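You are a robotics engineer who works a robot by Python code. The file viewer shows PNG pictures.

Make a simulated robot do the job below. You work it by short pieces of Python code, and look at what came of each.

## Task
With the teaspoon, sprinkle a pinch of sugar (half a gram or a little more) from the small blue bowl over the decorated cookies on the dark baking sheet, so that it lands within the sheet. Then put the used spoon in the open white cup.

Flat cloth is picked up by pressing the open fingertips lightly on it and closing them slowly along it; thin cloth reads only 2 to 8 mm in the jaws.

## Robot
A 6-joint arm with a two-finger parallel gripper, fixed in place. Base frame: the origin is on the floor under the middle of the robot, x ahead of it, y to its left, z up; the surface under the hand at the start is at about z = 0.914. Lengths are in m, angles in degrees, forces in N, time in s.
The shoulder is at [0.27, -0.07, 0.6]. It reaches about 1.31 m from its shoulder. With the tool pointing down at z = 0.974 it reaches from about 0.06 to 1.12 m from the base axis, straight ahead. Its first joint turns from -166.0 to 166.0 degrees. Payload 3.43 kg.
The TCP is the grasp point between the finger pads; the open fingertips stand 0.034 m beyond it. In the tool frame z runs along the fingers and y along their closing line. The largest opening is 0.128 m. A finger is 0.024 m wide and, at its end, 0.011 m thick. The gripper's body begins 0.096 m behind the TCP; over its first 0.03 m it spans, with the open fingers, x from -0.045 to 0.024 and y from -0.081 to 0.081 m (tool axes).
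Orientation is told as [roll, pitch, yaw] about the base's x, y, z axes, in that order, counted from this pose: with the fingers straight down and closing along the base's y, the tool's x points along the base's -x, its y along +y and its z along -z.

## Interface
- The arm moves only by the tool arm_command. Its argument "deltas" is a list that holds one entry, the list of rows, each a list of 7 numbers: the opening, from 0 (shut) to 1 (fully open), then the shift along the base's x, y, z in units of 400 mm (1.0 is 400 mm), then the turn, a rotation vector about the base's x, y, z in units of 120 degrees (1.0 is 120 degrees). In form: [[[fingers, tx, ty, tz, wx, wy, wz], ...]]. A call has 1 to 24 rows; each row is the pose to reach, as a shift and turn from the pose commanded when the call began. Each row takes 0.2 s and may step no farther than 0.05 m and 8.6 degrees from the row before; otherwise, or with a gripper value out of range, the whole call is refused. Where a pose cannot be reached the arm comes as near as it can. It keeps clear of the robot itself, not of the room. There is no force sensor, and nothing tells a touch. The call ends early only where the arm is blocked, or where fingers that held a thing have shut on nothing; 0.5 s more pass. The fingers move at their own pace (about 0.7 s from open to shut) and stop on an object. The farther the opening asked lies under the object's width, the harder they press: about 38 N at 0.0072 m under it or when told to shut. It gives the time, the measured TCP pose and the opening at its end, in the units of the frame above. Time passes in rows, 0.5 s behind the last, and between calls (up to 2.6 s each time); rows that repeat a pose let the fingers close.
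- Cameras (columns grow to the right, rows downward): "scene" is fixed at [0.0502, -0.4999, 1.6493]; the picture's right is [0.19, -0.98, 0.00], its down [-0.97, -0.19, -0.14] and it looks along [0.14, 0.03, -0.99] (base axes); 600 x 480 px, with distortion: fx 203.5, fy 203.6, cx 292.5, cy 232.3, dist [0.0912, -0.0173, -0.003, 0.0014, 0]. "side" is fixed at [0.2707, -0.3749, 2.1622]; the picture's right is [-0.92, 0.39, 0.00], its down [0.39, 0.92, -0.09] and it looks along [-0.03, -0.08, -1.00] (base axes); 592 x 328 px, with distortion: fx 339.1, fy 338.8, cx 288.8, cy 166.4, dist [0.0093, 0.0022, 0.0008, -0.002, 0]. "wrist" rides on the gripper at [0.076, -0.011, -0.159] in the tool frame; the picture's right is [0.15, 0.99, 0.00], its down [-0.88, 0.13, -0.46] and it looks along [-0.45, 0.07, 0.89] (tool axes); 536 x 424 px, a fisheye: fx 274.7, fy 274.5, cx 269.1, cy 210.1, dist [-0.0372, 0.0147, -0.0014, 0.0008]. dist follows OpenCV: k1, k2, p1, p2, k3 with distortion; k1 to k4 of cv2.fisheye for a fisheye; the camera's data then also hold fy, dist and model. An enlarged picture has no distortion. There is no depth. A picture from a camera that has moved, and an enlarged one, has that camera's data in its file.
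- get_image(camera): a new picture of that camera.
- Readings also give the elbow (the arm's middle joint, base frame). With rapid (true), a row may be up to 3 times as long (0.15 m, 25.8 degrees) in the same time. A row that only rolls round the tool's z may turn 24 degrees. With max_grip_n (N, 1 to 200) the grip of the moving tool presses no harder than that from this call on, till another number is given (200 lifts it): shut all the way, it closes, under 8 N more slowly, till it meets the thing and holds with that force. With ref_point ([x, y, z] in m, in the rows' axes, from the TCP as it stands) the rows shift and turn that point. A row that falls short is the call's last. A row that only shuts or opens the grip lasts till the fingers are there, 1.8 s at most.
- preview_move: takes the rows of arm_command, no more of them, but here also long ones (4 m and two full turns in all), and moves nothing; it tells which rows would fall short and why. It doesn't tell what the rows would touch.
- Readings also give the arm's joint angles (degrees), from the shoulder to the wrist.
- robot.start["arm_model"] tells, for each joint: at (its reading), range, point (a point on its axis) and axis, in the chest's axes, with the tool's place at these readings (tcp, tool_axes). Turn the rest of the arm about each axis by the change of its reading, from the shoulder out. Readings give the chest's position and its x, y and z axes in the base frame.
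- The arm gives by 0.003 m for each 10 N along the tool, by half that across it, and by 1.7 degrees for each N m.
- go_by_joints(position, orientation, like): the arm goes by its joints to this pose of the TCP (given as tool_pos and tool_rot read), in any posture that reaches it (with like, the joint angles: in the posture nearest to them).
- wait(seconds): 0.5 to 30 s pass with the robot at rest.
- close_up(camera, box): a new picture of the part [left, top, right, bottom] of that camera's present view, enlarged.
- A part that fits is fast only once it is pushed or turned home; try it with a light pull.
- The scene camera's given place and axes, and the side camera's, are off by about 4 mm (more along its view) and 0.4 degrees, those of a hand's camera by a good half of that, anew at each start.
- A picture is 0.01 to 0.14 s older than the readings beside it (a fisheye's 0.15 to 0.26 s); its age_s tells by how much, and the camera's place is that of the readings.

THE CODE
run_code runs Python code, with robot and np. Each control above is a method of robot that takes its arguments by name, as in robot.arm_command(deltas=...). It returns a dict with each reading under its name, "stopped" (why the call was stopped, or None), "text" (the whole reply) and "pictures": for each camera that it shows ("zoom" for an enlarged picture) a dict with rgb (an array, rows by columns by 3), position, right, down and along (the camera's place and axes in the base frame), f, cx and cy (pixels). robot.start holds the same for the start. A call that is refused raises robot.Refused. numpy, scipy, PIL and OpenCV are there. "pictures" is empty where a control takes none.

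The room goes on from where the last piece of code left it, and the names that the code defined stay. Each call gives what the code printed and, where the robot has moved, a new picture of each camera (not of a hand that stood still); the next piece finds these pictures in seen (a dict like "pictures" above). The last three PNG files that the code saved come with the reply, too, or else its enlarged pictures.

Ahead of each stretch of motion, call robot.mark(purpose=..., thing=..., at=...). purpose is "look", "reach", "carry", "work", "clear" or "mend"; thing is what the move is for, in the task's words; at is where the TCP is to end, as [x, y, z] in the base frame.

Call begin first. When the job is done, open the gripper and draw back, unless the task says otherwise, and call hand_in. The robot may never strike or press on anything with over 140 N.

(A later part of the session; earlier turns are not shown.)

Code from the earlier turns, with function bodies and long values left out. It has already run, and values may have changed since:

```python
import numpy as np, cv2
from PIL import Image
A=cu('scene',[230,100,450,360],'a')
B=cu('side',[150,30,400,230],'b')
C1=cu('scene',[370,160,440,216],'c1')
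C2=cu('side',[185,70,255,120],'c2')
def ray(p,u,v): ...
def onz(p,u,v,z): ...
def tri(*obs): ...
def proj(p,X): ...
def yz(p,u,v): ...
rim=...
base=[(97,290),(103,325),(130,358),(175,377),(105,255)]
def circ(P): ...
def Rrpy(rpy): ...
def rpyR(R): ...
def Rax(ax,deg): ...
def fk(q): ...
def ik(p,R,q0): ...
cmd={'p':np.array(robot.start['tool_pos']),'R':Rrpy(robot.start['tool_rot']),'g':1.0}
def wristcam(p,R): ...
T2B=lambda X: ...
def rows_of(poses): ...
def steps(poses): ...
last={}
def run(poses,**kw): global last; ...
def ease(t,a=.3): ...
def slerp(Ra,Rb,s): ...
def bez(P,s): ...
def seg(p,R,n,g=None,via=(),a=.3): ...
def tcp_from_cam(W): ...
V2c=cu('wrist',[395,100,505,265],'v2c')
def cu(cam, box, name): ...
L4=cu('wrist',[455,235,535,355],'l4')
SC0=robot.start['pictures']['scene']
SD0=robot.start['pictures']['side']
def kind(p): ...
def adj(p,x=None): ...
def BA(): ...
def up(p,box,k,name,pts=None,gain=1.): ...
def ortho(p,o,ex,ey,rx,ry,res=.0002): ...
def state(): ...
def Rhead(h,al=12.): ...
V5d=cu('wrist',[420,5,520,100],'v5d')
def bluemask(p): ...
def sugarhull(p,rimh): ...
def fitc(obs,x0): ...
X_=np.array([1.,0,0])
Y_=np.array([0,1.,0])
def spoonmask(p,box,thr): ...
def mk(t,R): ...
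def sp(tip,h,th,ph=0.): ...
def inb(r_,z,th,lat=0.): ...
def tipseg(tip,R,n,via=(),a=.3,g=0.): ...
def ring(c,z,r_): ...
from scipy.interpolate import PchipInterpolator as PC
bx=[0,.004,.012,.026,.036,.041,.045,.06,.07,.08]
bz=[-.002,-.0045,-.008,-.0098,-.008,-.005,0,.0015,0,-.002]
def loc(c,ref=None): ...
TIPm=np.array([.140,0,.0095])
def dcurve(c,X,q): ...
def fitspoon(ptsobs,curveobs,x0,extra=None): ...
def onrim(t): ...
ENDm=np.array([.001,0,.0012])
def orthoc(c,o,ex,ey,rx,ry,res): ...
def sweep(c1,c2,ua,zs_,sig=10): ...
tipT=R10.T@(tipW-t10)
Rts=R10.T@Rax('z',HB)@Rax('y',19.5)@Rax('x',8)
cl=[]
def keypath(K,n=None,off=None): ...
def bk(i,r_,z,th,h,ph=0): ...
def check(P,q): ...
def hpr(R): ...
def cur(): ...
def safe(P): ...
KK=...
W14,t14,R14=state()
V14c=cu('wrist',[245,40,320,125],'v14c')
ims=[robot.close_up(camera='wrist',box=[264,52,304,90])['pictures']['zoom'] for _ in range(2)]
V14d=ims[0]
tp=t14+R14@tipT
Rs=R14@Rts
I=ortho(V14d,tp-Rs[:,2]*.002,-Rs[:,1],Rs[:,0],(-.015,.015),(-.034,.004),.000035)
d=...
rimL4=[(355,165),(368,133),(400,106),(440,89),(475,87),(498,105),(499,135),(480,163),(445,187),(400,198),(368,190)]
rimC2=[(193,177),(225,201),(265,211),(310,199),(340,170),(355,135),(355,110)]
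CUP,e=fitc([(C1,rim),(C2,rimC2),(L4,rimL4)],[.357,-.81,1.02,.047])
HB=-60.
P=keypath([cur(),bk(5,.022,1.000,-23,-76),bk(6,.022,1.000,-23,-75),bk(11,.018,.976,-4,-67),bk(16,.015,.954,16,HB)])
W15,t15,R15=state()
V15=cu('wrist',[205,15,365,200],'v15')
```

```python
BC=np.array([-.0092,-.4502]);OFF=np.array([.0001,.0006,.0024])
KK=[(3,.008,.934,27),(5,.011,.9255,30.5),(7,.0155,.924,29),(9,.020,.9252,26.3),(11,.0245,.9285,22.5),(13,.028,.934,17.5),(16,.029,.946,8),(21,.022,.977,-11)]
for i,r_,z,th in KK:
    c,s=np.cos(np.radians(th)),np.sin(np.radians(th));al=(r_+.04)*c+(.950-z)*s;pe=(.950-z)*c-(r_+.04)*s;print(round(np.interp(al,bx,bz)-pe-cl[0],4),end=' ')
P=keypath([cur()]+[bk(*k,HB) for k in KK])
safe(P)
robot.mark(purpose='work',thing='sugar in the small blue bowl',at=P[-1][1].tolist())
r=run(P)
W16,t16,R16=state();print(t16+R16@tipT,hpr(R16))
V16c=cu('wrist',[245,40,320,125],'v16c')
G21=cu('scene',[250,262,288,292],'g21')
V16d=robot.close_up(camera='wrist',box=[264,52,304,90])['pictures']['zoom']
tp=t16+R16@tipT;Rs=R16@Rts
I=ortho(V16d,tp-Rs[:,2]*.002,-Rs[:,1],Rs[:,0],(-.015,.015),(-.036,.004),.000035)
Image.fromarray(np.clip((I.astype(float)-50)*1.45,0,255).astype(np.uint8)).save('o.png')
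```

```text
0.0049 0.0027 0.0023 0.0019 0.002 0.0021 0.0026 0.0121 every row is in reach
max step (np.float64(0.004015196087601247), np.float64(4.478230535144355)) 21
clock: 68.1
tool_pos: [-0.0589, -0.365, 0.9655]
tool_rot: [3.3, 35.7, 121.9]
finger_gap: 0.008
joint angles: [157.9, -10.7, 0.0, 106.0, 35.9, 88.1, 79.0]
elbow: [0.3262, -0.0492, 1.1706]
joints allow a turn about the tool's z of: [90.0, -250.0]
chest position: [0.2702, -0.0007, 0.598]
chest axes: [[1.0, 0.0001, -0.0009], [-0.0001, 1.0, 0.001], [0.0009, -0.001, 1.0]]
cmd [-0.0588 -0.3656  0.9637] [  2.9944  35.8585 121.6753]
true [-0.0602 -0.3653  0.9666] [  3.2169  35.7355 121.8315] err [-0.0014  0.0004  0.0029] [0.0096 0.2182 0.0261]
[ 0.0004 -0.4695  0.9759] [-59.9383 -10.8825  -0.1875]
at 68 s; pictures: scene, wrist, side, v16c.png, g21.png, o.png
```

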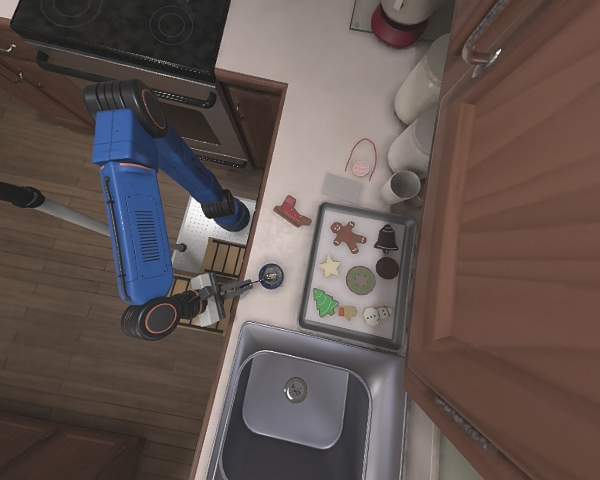

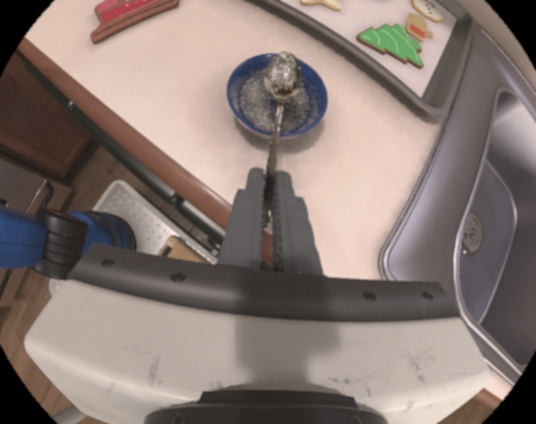

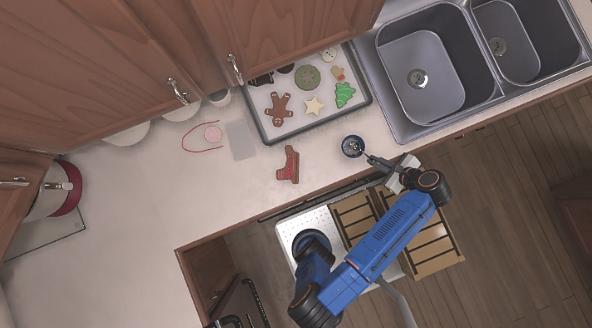

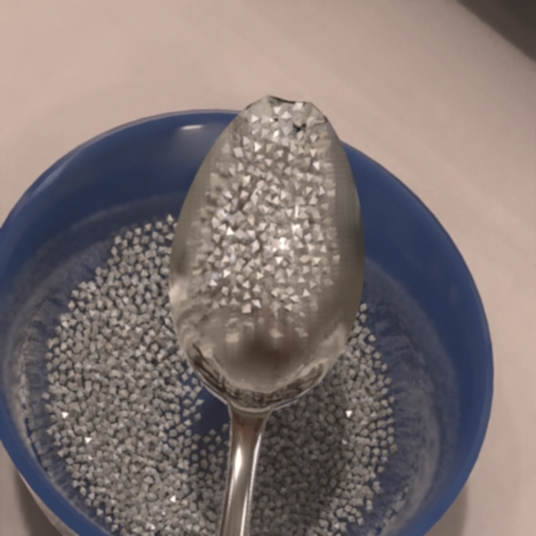

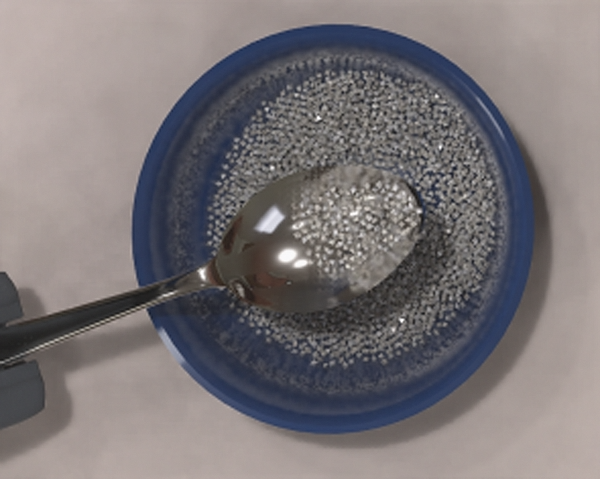

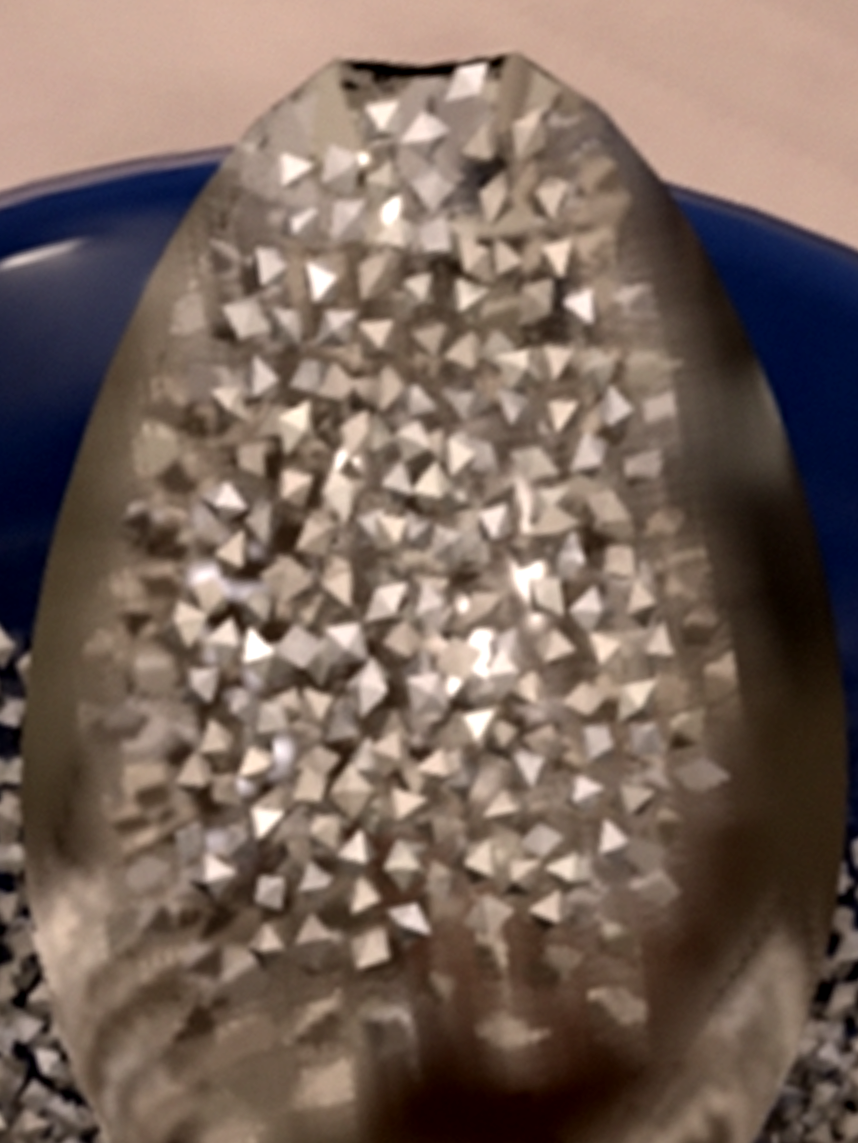

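```python
tiles=[[318,248,378,296],[318,212,378,260],[345,230,405,278],[345,266,405,314],[305,284,365,332]]
def shot(cam,box): return robot.close_up(camera=cam,box=box)['pictures']['zoom']
BEF=[shot('scene',b) for b in tiles]
def spb(tip,h,beta,psi=42.,th=0.):
    Rs=Rax('z',h+psi)@Rax('y',beta)@Rax('z',-psi)@Rax('y',th);R=Rs@Rts.T
    return np.array(tip)-R@tipT,R
def bpath(K):
    K=np.array(K,float);f=PC(K[:,0],K[:,1:]);out=[]
    for i in range(1,int(K[-1,0])+1):
        k=f(i);p,R=spb(k[:3],k[3],k[4],42.,k[5]);out.append((0.,p-OFF,R))
    return out
c=cur();print(c)
Kc=[[0,*c[1:4],c[4],0,c[5]],[1,c[1],c[2]-.0005,c[3]+.003,c[4],0,c[5]],[5,.006,-.495,1.003,-60,0,-9],[10,.014,-.59,1.003,-56,0,-3],[15,.021,-.70,.982,-47,14,0],[19,.025,-.742,.965,-42,33,0],[21,.027,-.745,.961,-42,39,0]]
Ks=[[0,.027,-.745,.961,-42,39,0],[5,.042,-.728,.959,-42,47,0],[10,.058,-.668,.956,-42,54,0],[14,.11,-.672,.956,-42,60,0],[18,.16,-.684,.956,-42,68,0],[23,.178,-.69,.957,-42,84,0],[24,.179,-.69,.957,-42,85,0]]
Pc=bpath(Kc);Ps=bpath(Ks)
check(Pc+Ps,last['joint angles']);safe(Pc);print(steps(Pc+Ps))
```

```text
[0, np.float64(0.001800000000000003), np.float64(-0.4692525588832576), np.float64(0.9757000000000001), np.float64(-59.99999999999999), np.float64(-10.99999999999999), np.float64(0.0)]
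[157. -11.   0. 105.  36.  88.  80.] wrist [-0.124 -0.237  1.177] cam [-0.058 -0.333  1.146] tip [ 0.002 -0.473  0.982] low 0.938 0.0
[153. -10.   0. 101.  34.  89.  85.] wrist [-0.117 -0.265  1.203] cam [-0.052 -0.36   1.169] tip [ 0.006 -0.496  1.001] low 0.96 0.0
[146.  -7.   0.  97.  30.  87.  91.] wrist [-0.112 -0.332  1.219] cam [-0.045 -0.422  1.178] tip [ 0.011 -0.547  1.001] low 0.967 0.0
[138.  -2.   0.  90.  26.  86.  96.] wrist [-0.11  -0.417  1.234] cam [-0.04  -0.501  1.185] tip [ 0.015 -0.613  0.999] low 0.973 0.0
[128.   4.   0.  82.  16.  83.  98.] wrist [-0.078 -0.513  1.25 ] cam [-0.011 -0.586  1.184] tip [ 0.02  -0.683  0.984] low 0.975 0.0
[121.   5.   0.  79.   4.  77.  98.] wrist [-0.025 -0.568  1.256] cam [ 0.032 -0.635  1.174] tip [ 0.023 -0.727  0.97 ] low 0.98 0.0
[114.   4.   0.  82.  -9.  71. 102.] wrist [ 0.038 -0.587  1.25 ] cam [ 0.077 -0.652  1.158] tip [ 0.026 -0.745  0.96 ] low 0.986 0.0
[111.   2.   0.  84. -16.  68. 106.] wrist [ 0.075 -0.585  1.245] cam [ 0.104 -0.65   1.149] tip [ 0.033 -0.742  0.958] low 0.99 0.0
[108.  -0.   0.  88. -22.  67. 110.] wrist [ 0.108 -0.571  1.24 ] cam [ 0.129 -0.636  1.141] tip [ 0.042 -0.729  0.957] low 0.993 0.0
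[106.  -5.   0.  94. -27.  65. 112.] wrist [ 0.136 -0.53   1.232] cam [ 0.15  -0.595  1.132] tip [ 0.05  -0.687  0.954] low 0.994 0.0
[102.  -8.   0.  97. -34.  65. 117.] wrist [ 0.173 -0.511  1.224] cam [ 0.179 -0.576  1.123] tip [ 0.067 -0.669  0.954] low 0.997 0.0
[ 94.  -9.   0.  99. -41.  69. 125.] wrist [ 0.238 -0.515  1.215] cam [ 0.236 -0.58   1.114] tip [ 0.11  -0.673  0.954] low 1.0 0.0
[ 86.  -8.   0. 100. -49.  74. 133.] wrist [ 0.304 -0.525  1.201] cam [ 0.292 -0.589  1.101] tip [ 0.151 -0.682  0.954] low 1.004 0.0
[ 79.  -7.   0. 102. -59.  79. 139.] wrist [ 0.359 -0.53   1.174] cam [ 0.332 -0.595  1.077] tip [ 0.17  -0.688  0.954] low 1.01 0.0
[ 74.  -5.   0. 104. -68.  83. 143.] wrist [ 0.401 -0.533  1.141] cam [ 0.358 -0.598  1.05 ] tip [ 0.178 -0.691  0.955] low 1.013 0.0
[ 74.  -5.   0. 105. -69.  84. 143.] wrist [ 0.405 -0.533  1.137] cam [ 0.361 -0.598  1.047] tip [ 0.179 -0.691  0.955] low 1.011 0.0
every row is in reach
(np.float64(0.027276140790334455), np.float64(5.436881085863975))
at 68 s; pictures: scene, wrist, side, 158_zoom.png, 159_zoom.png, 160_zoom.png
```

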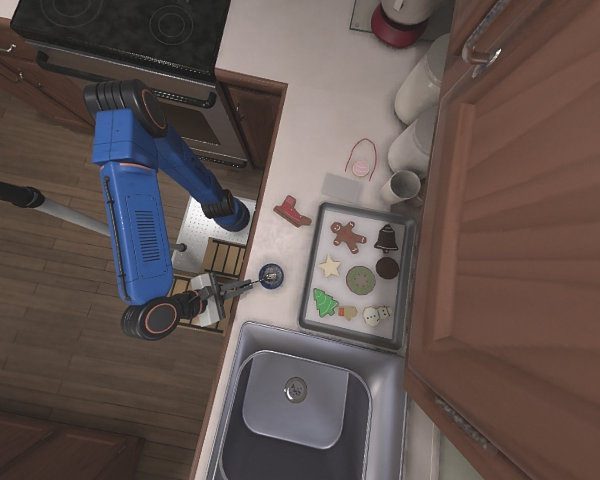

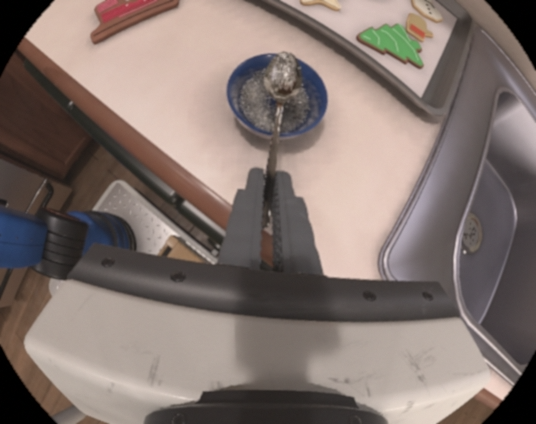

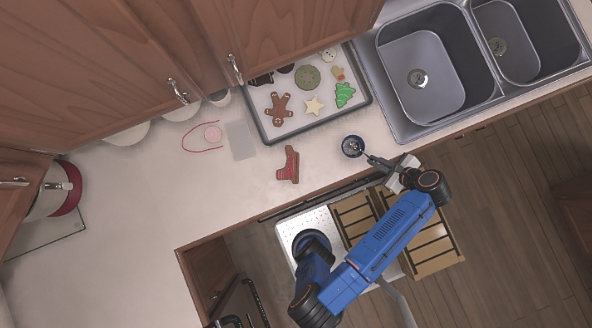

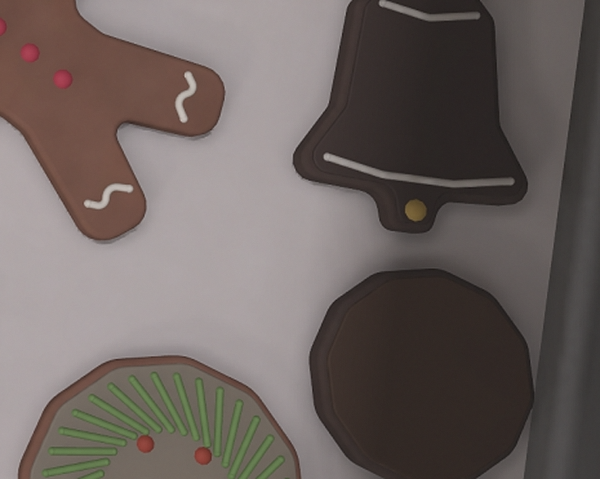

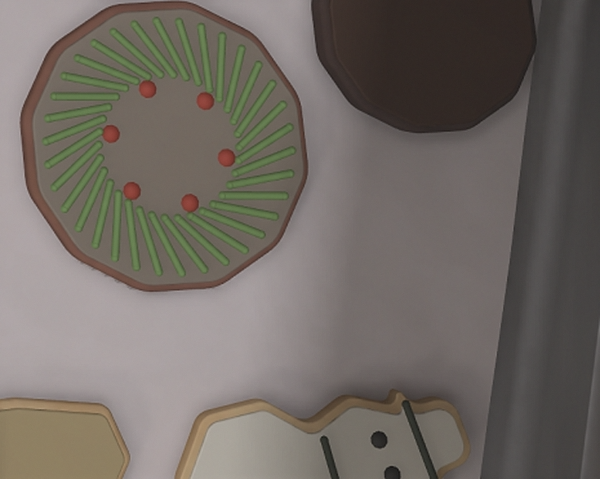

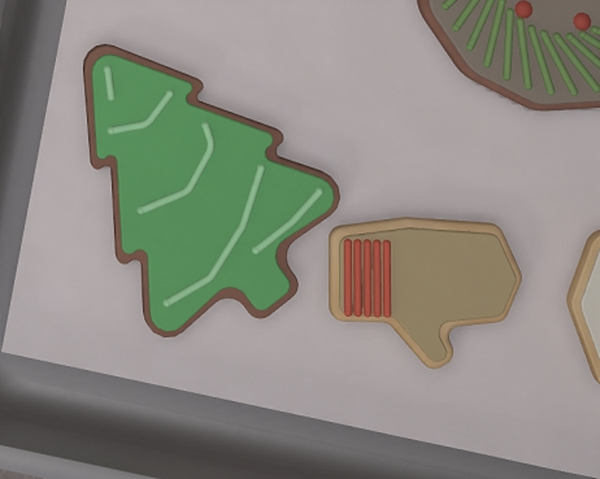

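```python
wz=tri((adj(V5d),383,207),(adj(BEF[3]),169,146))[0];print(wz);assert wz[2]<.942
Kc=[[0,*c[1:4],c[4],0,c[5]],[1,c[1],c[2]-.0005,c[3]+.003,c[4],0,c[5]],[5,.006,-.495,1.003,-60,0,-9],[10,.014,-.59,1.003,-57,0,-3],[15,.021,-.70,.982,-50,11,0],[19,.025,-.742,.965,-46,29,0],[21,.027,-.745,.961,-46,35,0]]
Pc=bpath(Kc);safe(Pc)
robot.mark(purpose='carry',thing='teaspoon with a pinch of sugar',at=Pc[-1][1].tolist())
r=run(Pc)
W17,t17,R17=state();print(t17+R17@tipT,hpr(R17))
V17c=cu('wrist',[225,0,345,125],'v17c')
```

```text
[ 0.0381 -0.7526  0.9283]
every row is in reach
max step (np.float64(0.02654719981867581), np.float64(5.1328102184434625)) 21
clock: 72.9
tool_pos: [-0.0324, -0.6605, 1.0235]
tool_rot: [24.9, -2.9, 139.7]
finger_gap: 0.008
joint angles: [113.8, 3.5, 0.0, 82.0, -9.9, 71.4, 107.0]
elbow: [0.2394, -0.1422, 1.171]
joints allow a turn about the tool's z of: [60.0, -280.0]
chest position: [0.2697, -0.0029, 0.5982]
chest axes: [[1.0, -0.0001, -0.0009], [0.0001, 1.0, 0.0019], [0.0009, -0.0019, 1.0]]
cmd [-0.0329 -0.661   1.021 ] [ 24.5445  -2.9404 139.8376]
true [-0.0331 -0.6592  1.023 ] [ 24.8781  -3.0487 139.656 ] err [-0.0002  0.0018  0.002 ] [-0.1843  0.2979 -0.1642]
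[ 0.0262 -0.7442  0.9606] [-52.0337  25.2688 -25.4895]
at 73 s; pictures: scene, wrist, side, v17c.png
```

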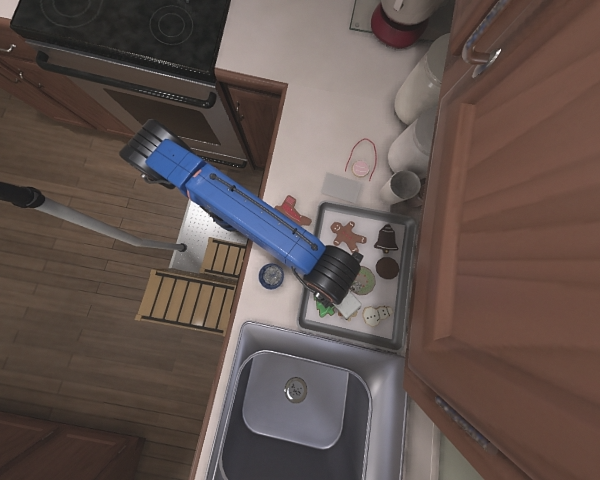

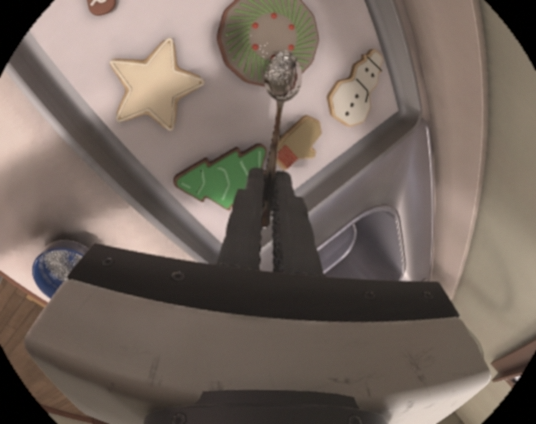

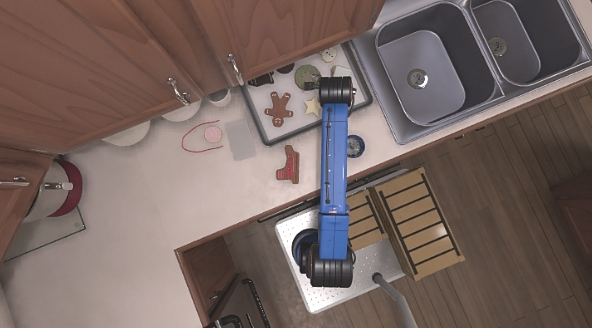

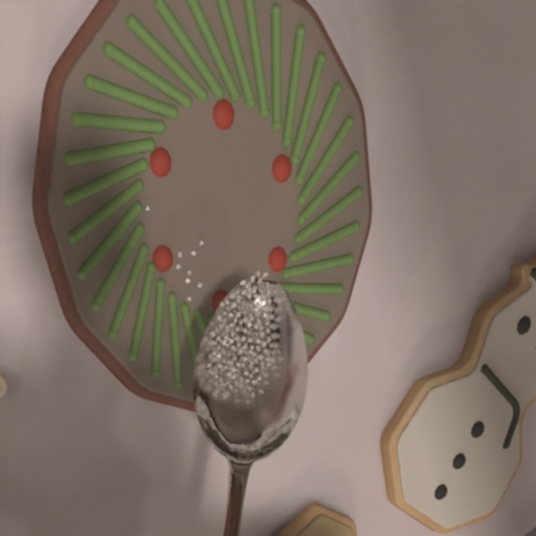

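```python
Ks=[[0,.027,-.745,.961,-46,35,0],[4,.042,-.728,.958,-46,42,0],[8,.052,-.664,.956,-46,44.5,0],[11,.072,-.657,.955,-45,49,0],[15,.150,-.690,.956,-43,53,0],[19,.176,-.694,.956,-40,66,0],[23,.184,-.694,.957,-36,85,0],[24,.185,-.694,.957,-36,87,0]]
Ps=bpath(Ks);safe(Ps)
robot.mark(purpose='work',thing='sugar over the decorated cookies on the dark baking sheet',at=Ps[-1][1].tolist())
r=run(Ps)
W18,t18,R18=state();print(t18+R18@tipT,hpr(R18))
V18c=cu('wrist',[225,0,345,125],'v18c')
G22=cu('scene',tiles[0],'g22')
G23=cu('scene',tiles[1],'g23')
```

```text
every row is in reach
max step (np.float64(0.026391366514315416), np.float64(5.633728720658963)) 24
clock: 78.5
tool_pos: [0.1862, -0.6148, 1.045]
tool_rot: [62.9, -41.9, 134.0]
finger_gap: 0.008
joint angles: [73.8, -7.4, 0.0, 107.4, -71.7, 78.2, 141.5]
elbow: [0.2644, -0.0412, 1.1757]
joints allow a turn about the tool's z of: [30.0, -310.0]
chest position: [0.2699, -0.0026, 0.5982]
chest axes: [[1.0, 0.0, -0.0011], [0.0, 1.0, 0.0015], [0.0011, -0.0015, 1.0]]
cmd [ 0.1853 -0.6139  1.0447] [ 63.1571 -41.8316 133.7312]
true [ 0.1847 -0.6128  1.0455] [ 63.0699 -41.8415 133.7465] err [-0.0006  0.0011  0.0008] [ 0.0521 -0.0401 -0.0429]
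[ 0.1843 -0.6934  0.9553] [-80.6631  47.9578 -85.45  ]
at 78 s; pictures: scene, wrist, side, v18c.png, g22.png, g23.png
```

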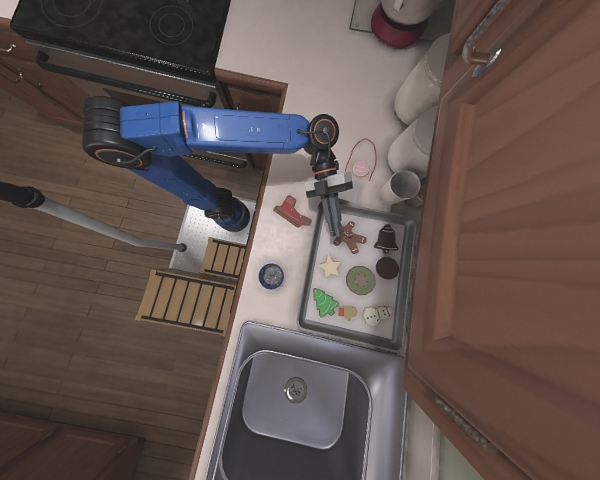

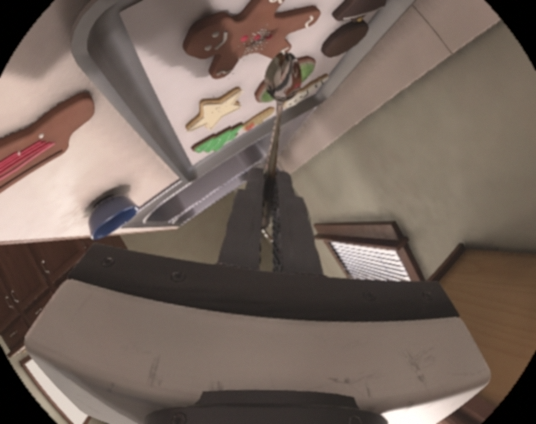

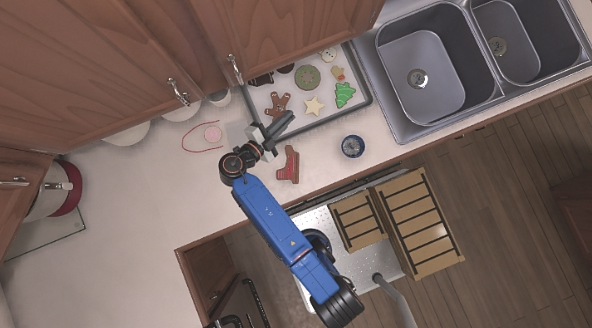

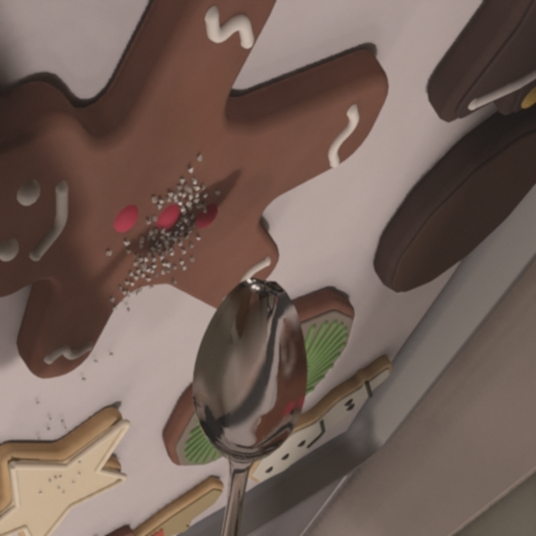

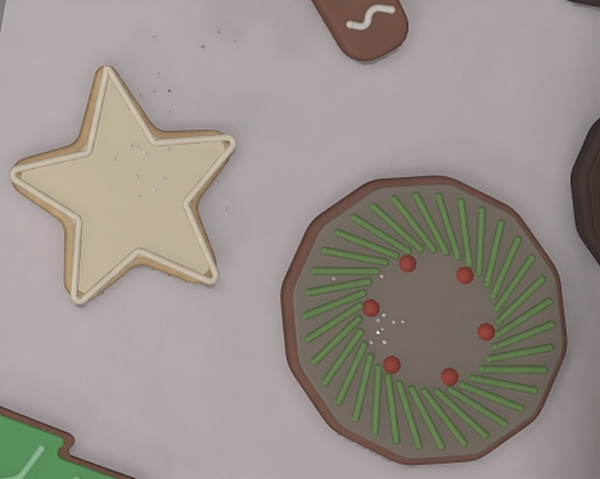

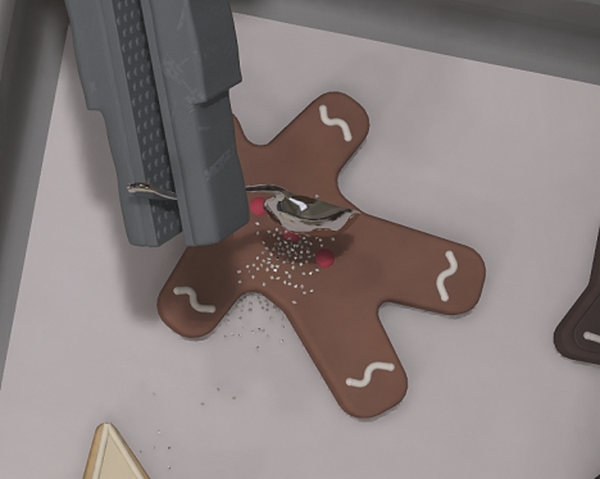

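```python
V18d=shot('wrist',[232,22,282,70])
I=ortho(V18d,np.array([.175,-.688,.927]),X_,Y_,(-.045,.04),(-.025,.025),.00007)
Image.fromarray(np.clip(I*1.6,0,255).astype(np.uint8)).save('o.png')
up(G23,[130,200,370,479],4,'u1',gain=1.4)
# update the tip for the small pivot in the jaws
tipT=np.array([0,0,.022])+Rax('y',1.3)@(tipT-np.array([0,0,.022]));Rts=Rax('y',1.3)@Rts;print(tipT)
print(proj(adj(G23),t18+R18@tipT),proj(adj(G23),t18+R18@(tipT+Rts@(ENDm-TIPm))))
C3=cu('scene',[350,95,460,225],'c3')
```

```text
[ 0.1042 -0.0001  0.0605]
[[349.0806 218.1954]] [[138.9211 198.4186]]
at 78 s; pictures: o.png, u1.png, c3.png
```

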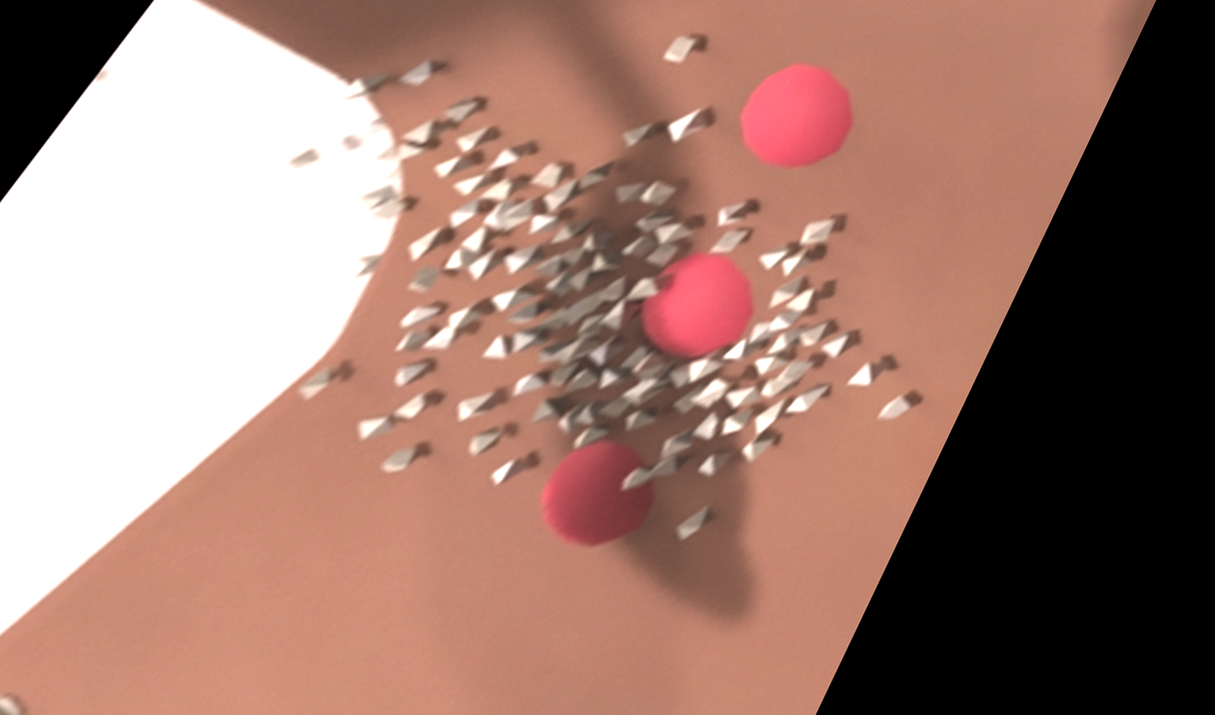

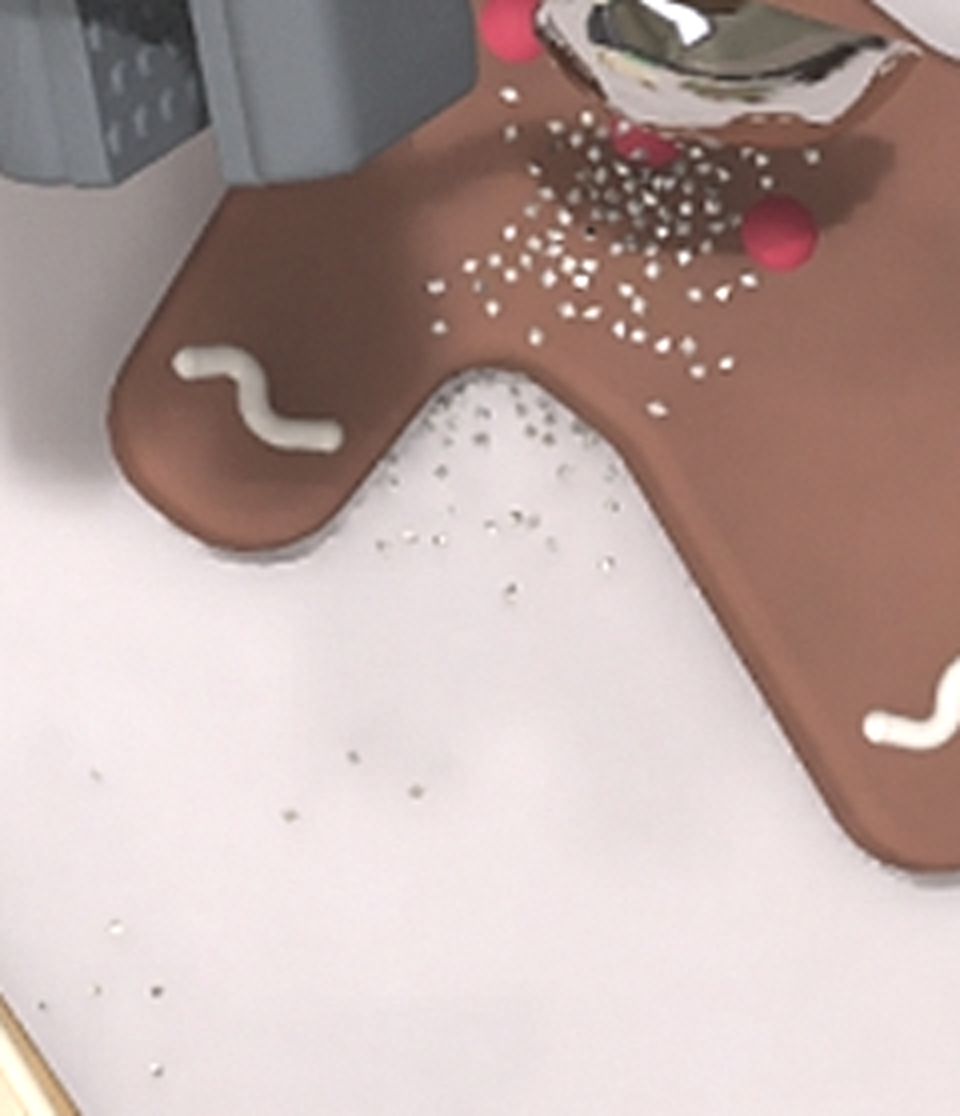

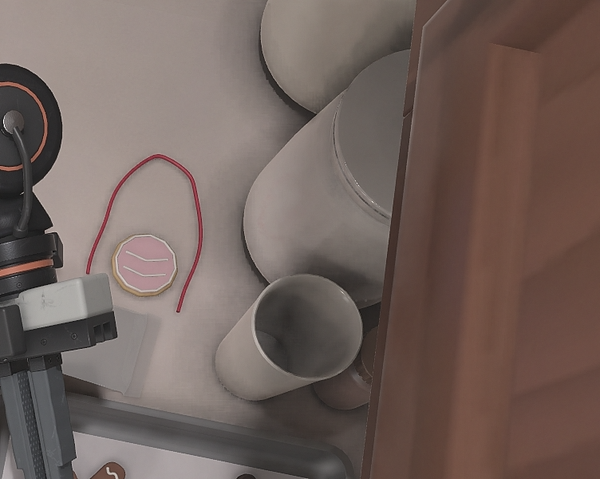

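```python
for z in (.916,.919,.922,.926,.93): print(z,[round(float(np.linalg.norm(onz(adj(C1),*q,z)[:2]-CUP[:2])),4) for q in [(190,218),(222,229),(243,249),(257,275),(263,305)]])
def Rtool(a,e):
    z=Rax('z',a)@Rax('y',e)@X_;x=Rax('z',a)@Rax('y',e)@np.array([0,0,-1.]);return np.stack([x,np.cross(z,x),z],1)
CC=np.array([.3643,-.8115]);AZ=-103.;ua=Rax('z',AZ)@X_
OFF=np.array([-.0003,.0013,.0018])
Re=Rtool(AZ-3,14);tipE=np.r_[CC,1.030]-ua*.003-OFF
Rf=Rtool(AZ,42);tipF=np.r_[CC,.925]-ua*.022-OFF
P1=tipseg(tipE,Re,14,via=[(.21,-.70,1.04),(.33,-.785,1.05)])
check(P1,last['joint angles']);safe(P1);print(steps(P1))
sv=dict(cmd);cmd.update(p=P1[-1][1],R=P1[-1][2])
P2=tipseg(tipF,Rf,12);cmd.update(sv)
check(P2,ik(P1[-1][1],P1[-1][2],[70,-8,0,100,-60,40,60])[0])
```

```text
0.916 [0.035, 0.0356, 0.0352, 0.035, 0.0358]
0.919 [0.0336, 0.0338, 0.0332, 0.0331, 0.0343]
0.922 [0.0323, 0.032, 0.0313, 0.0313, 0.0329]
0.926 [0.0307, 0.0297, 0.0287, 0.0289, 0.0311]
0.93 [0.0291, 0.0274, 0.0261, 0.0265, 0.0294]
[ 74.  -8.   0. 107. -73.  77. 138.] wrist [ 0.4   -0.508  1.138] cam [ 0.36  -0.578  1.049] tip [ 0.191 -0.696  0.967] low 1.02 0.0
[ 72.  -9.   0. 104. -77.  69. 122.] wrist [ 0.411 -0.497  1.173] cam [ 0.375 -0.566  1.083] tip [ 0.228 -0.717  1.012] low 1.074 0.0
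[ 69.  -6.   0.  99. -78.  57. 104.] wrist [ 0.435 -0.51   1.196] cam [ 0.402 -0.579  1.104] tip [ 0.294 -0.76   1.036] low 1.118 0.0
[ 69.  -4.   0.  95. -73.  43.  83.] wrist [ 0.445 -0.535  1.204] cam [ 0.414 -0.601  1.109] tip [ 0.351 -0.8    1.034] low 1.128 0.0
[ 70.  -3.   0.  95. -69.  38.  74.] wrist [ 0.442 -0.544  1.205] cam [ 0.412 -0.609  1.109] tip [ 0.365 -0.81   1.028] low 1.124 0.0
[ 70.  -3.   0.  95. -69.  38.  74.] wrist [ 0.442 -0.544  1.205] cam [ 0.412 -0.609  1.109] tip [ 0.365 -0.81   1.028] low 1.124 0.0
every row is in reach
(np.float64(0.03290006983958007), np.float64(7.632464117936454))
[ 70.  -3.   0.  94. -65.  38.  71.] wrist [ 0.44  -0.548  1.207] cam [ 0.411 -0.61   1.108] tip [ 0.366 -0.809  1.021] low 1.117 0.0
[ 72.  -1.   0.  91. -50.  40.  57.] wrist [ 0.429 -0.571  1.213] cam [ 0.405 -0.619  1.105] tip [ 0.367 -0.803  0.988] low 1.083 0.0
[ 75.   2.   0.  88. -35.  44.  44.] wrist [ 0.416 -0.605  1.214] cam [ 0.397 -0.634  1.099] tip [ 0.368 -0.796  0.951] low 1.042 0.0
[ 76.   5.   0.  86. -27.  48.  37.] wrist [ 0.407 -0.632  1.209] cam [ 0.392 -0.647  1.092] tip [ 0.369 -0.792  0.925] low 1.012 0.0
[ 76.   5.   0.  85. -27.  48.  37.] wrist [ 0.406 -0.634  1.209] cam [ 0.391 -0.648  1.091] tip [ 0.37  -0.791  0.923] low 1.009 0.0
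at 78 s; pictures: scene, wrist, side
```

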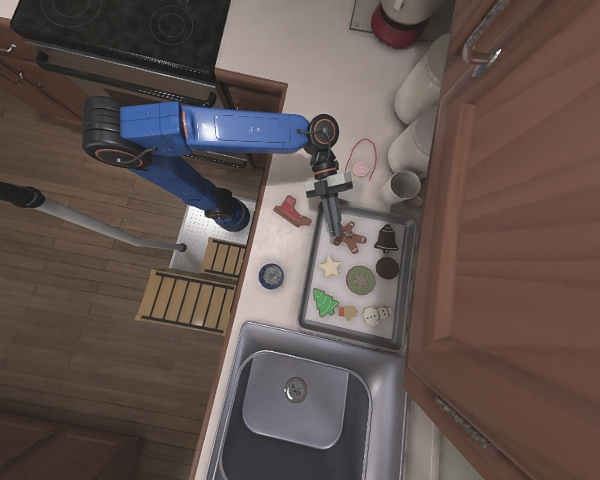

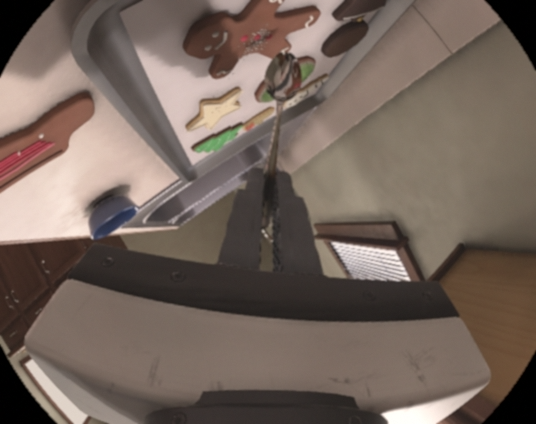

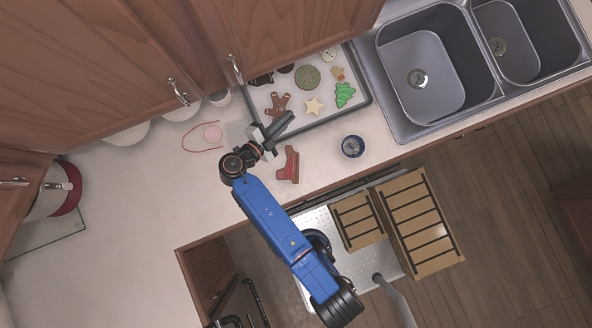

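```python
tipF=np.r_[CC,.9225]-ua*.023-OFF
robot.mark(purpose='carry',thing='used spoon to the open white cup',at=(tipF-Rf@tipT).tolist())
r=run(P1)
W19,t19,R19=state();print(t19+R19@tipT)
V19=shot('wrist',[205,0,365,130])
up(V19,[0,0,536,536],2,'u1',proj(adj(V19),np.vstack([ring(CC,1.0156,.0479),[t19+R19@tipT]])),gain=1.2)
C4=cu('scene',[365,150,445,215],'c4')
```

```text
max step (np.float64(0.03290006983958007), np.float64(7.632464117936454)) 14
clock: 82.2
tool_pos: [0.3749, -0.7756, 1.1446]
tool_rot: [-0.3, -76.0, -105.8]
finger_gap: 0.008
joint angles: [69.9, -3.3, 0.0, 94.5, -68.5, 38.0, 73.5]
elbow: [0.2761, -0.0806, 1.1716]
joints allow a turn about the tool's z of: [100.0, -240.0]
chest position: [0.2699, -0.0027, 0.5982]
chest axes: [[1.0, 0.0, -0.0012], [0.0, 1.0, 0.0017], [0.0012, -0.0017, 1.0]]
cmd [ 0.3746 -0.7777  1.1439] [   0.  -76. -106.]
true [ 0.3752 -0.7733  1.1448] [  -0.3555  -76.1138 -105.8384] err [0.0007 0.0044 0.0009] [-0.086   0.1136 -0.1835]
[ 0.3656 -0.8057  1.0291]
at 82 s; pictures: scene, wrist, side, u1.png, c4.png
```

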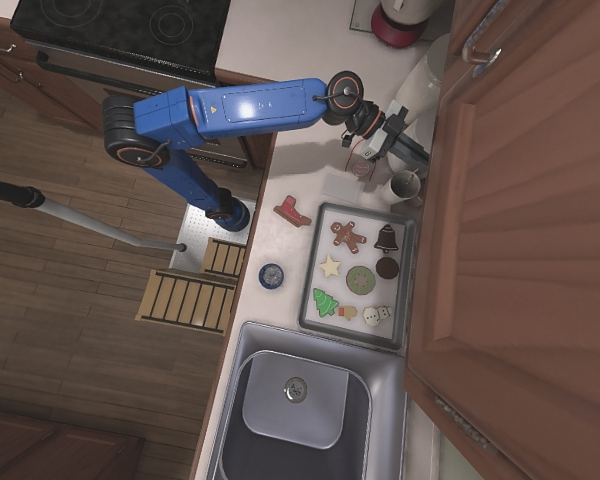

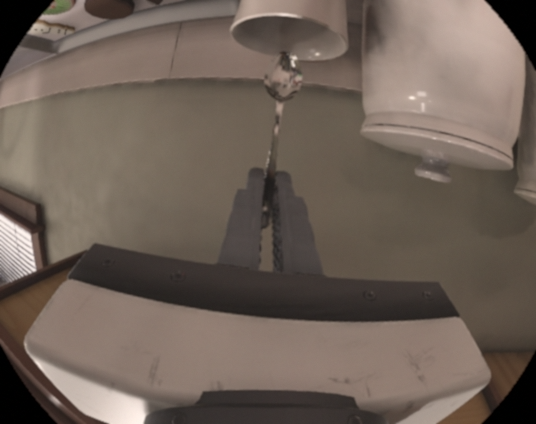

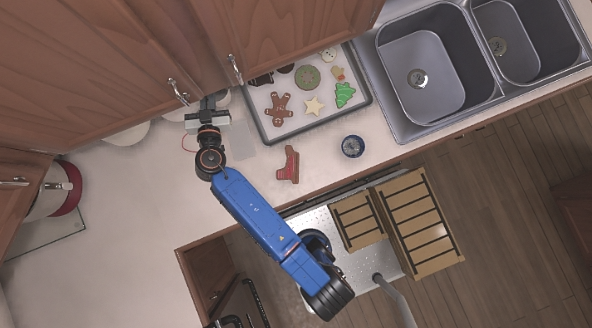

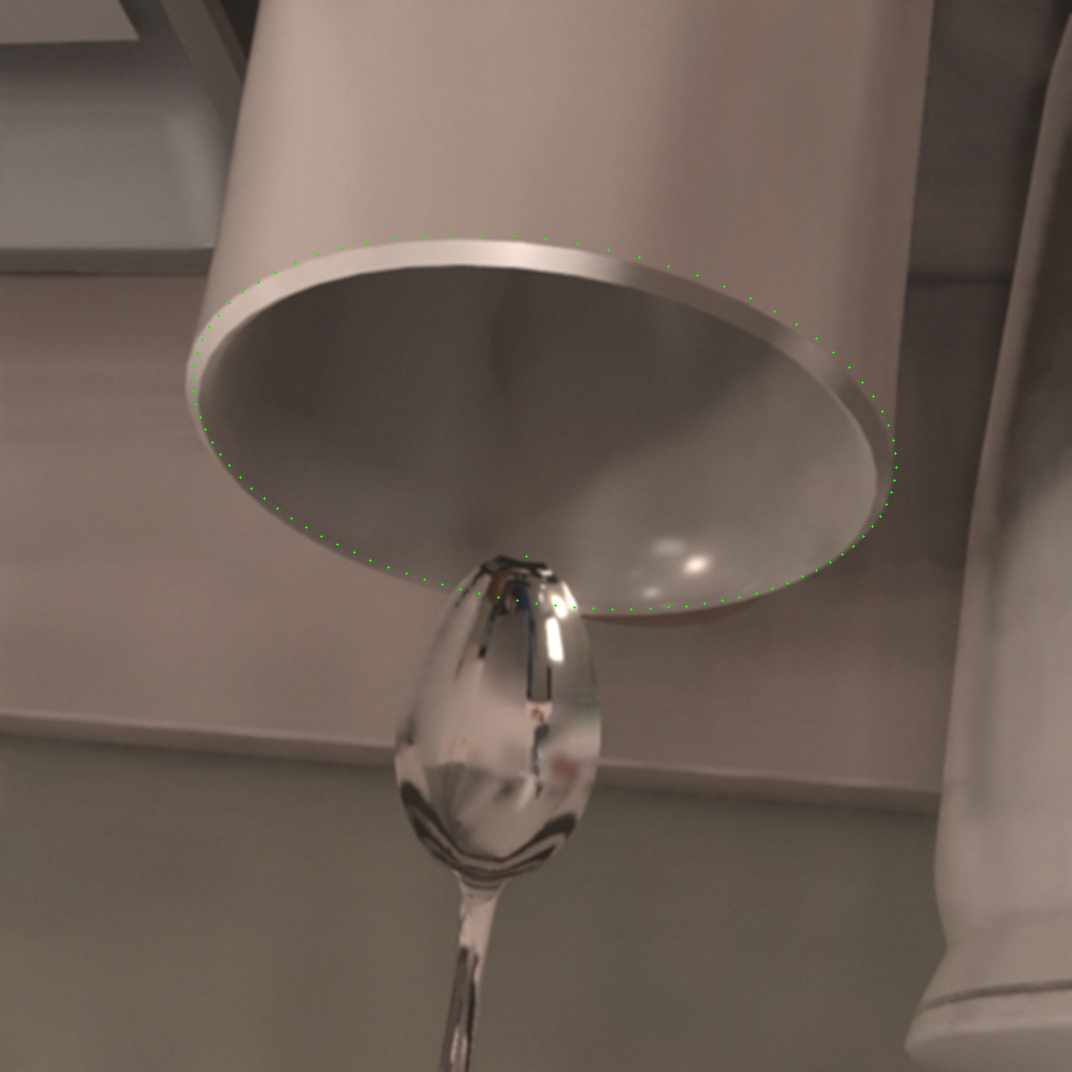

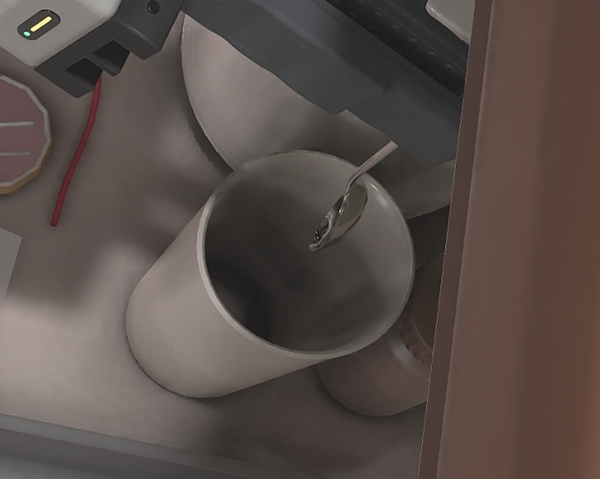

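```python
can,cr,_=circ([onz(adj(C3),*q,.918) for q in [(244,225),(248,197),(251,258),(266,281)]]+[onz(adj(V2c),*q,.918) for q in [(455,330),(470,260),(465,380),(500,430),(510,195)]]);print(can,cr)
print(tri((adj(V19),261,279),(adj(C4),313,243)))
tipF=np.r_[CC,.9225]-ua*.022-np.array([.0003,.0028,.0012])
P2=tipseg(tipF,Rf,12)
body=np.array([(x,y,z) for x in (-.045,.024) for y in (-.081,.081) for z in (-.096,-.16)])
d=min((np.linalg.norm((p+body@R.T)[:,:2]-can,axis=1)-cr).min() for g,p,R in P2);print('canister clearance',d);assert d>.012
safe(P2)
r=run(P2)
W20,t20,R20=state();print(t20+R20@tipT)
V20=cu('wrist',[190,30,370,230],'v20')
C5=cu('scene',[365,150,445,215],'c5')
```

```text
[ 0.5088 -0.8585] 0.07388000503701712
(array([ 0.364 , -0.8077,  1.0281]), [0.0008, 0.0008])
canister clearance 0.011522458232020402
Traceback (most recent call last):
  File "code56", line 6, in <module>
    d=min((np.linalg.norm((p+body@R.T)[:,:2]-can,axis=1)-cr).min() for g,p,R in P2);print('canister clearance',d);assert d>.012
                                                                                                                         ^^^^^^
AssertionError
at 82 s; pictures: none, as the robot has not moved
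```

```python
o_,d_=ray(adj(W19),362,130);s_=((can-o_[:2])@d_[:2])/(d_[:2]@d_[:2]);print('canister top',(o_+d_*s_))
for a_ in (-110,-103,-95,-88,-80):
    ua=Rax('z',a_)@X_;Rf=Rtool(a_,42);tipF=np.r_[CC,.9225]-ua*.022-np.array([.0003,.0028,.0012]);p=tipF-Rf@tipT
    Bd=p+body@Rf.T;dd=np.linalg.norm(Bd[:,:2]-can,axis=1)-cr;print(a_,dd.min(),Bd[dd.argmin()])
AZ=-90.;ua=Rax('z',AZ)@X_;Rf=Rtool(AZ,42);tipF=np.r_[CC,.9225]-ua*.022-np.array([.0003,.0028,.0012])
P2=tipseg(tipF,Rf,12)
d=min((np.linalg.norm((p+body@R.T)[:,:2]-can,axis=1)-cr).min() for g,p,R in P2);print('canister clearance',d);assert d>.012
check(P2,last['joint angles']);safe(P2)
robot.mark(purpose='carry',thing='used spoon to the open white cup',at=P2[-1][1].tolist())
r=run(P2)
W20,t20,R20=state();print(t20+R20@tipT)
V20=cu('wrist',[190,30,370,230],'v20')
C5=cu('scene',[365,150,445,215],'c5')
```

```text
canister top [ 0.4336 -0.8641  1.0769]
-110 0.002581569839192707 [ 0.4533 -0.8059  1.1369]
-103 0.01152245823202036 [ 0.4516 -0.7951  1.1369]
-95 0.02296048168972331 [ 0.4481 -0.783   1.1369]
-88 0.03358266672060943 [ 0.4437 -0.773   1.1369]
-80 0.046039499085634594 [ 0.4371 -0.7623  1.1369]
canister clearance 0.030509420362829026
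[ 71.  -3.   0.  94. -65.  37.  70.] wrist [ 0.436 -0.547  1.206] cam [ 0.407 -0.609  1.108] tip [ 0.365 -0.809  1.021] low 1.117 0.0
[ 74.  -2.   0.  92. -44.  35.  49.] wrist [ 0.41  -0.568  1.212] cam [ 0.388 -0.617  1.105] tip [ 0.365 -0.803  0.987] low 1.082 0.0
[ 78.   1.   0.  89. -23.  38.  27.] wrist [ 0.382 -0.601  1.212] cam [ 0.367 -0.632  1.098] tip [ 0.364 -0.797  0.949] low 1.04 0.0
[ 80.   3.   0.  87. -11.  42.  15.] wrist [ 0.365 -0.629  1.208] cam [ 0.354 -0.647  1.09 ] tip [ 0.364 -0.793  0.923] low 1.01 0.0
[ 80.   4.   0.  87. -11.  42.  14.] wrist [ 0.364 -0.631  1.207] cam [ 0.353 -0.648  1.089] tip [ 0.364 -0.792  0.921] low 1.008 0.0
every row is in reach
max step (np.float64(0.013963740624704983), np.float64(3.8297051371547157)) 12
clock: 85.1
tool_pos: [0.3637, -0.8143, 1.0408]
tool_rot: [0.2, -47.8, -90.0]
finger_gap: 0.008
joint angles: [80.6, 3.1, 0.0, 87.0, -9.9, 42.7, 13.7]
elbow: [0.2848, -0.143, 1.1683]
joints allow a turn about the tool's z of: [160.0, -180.0]
chest position: [0.2699, -0.0029, 0.5982]
chest axes: [[1.0, 0.0, -0.0012], [0.0, 1.0, 0.002], [0.0012, -0.002, 1.0]]
cmd [ 0.3641 -0.8171  1.0392] [ -0. -48. -90.]
true [ 0.3632 -0.8138  1.041 ] [  0.3209 -47.9341 -90.1387] err [-0.0009  0.0032  0.0018] [ 0.0657 -0.2149  0.0997]
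[ 0.3635 -0.7889  0.9231]
at 85 s; pictures: scene, wrist, side, v20.png, c5.png
```

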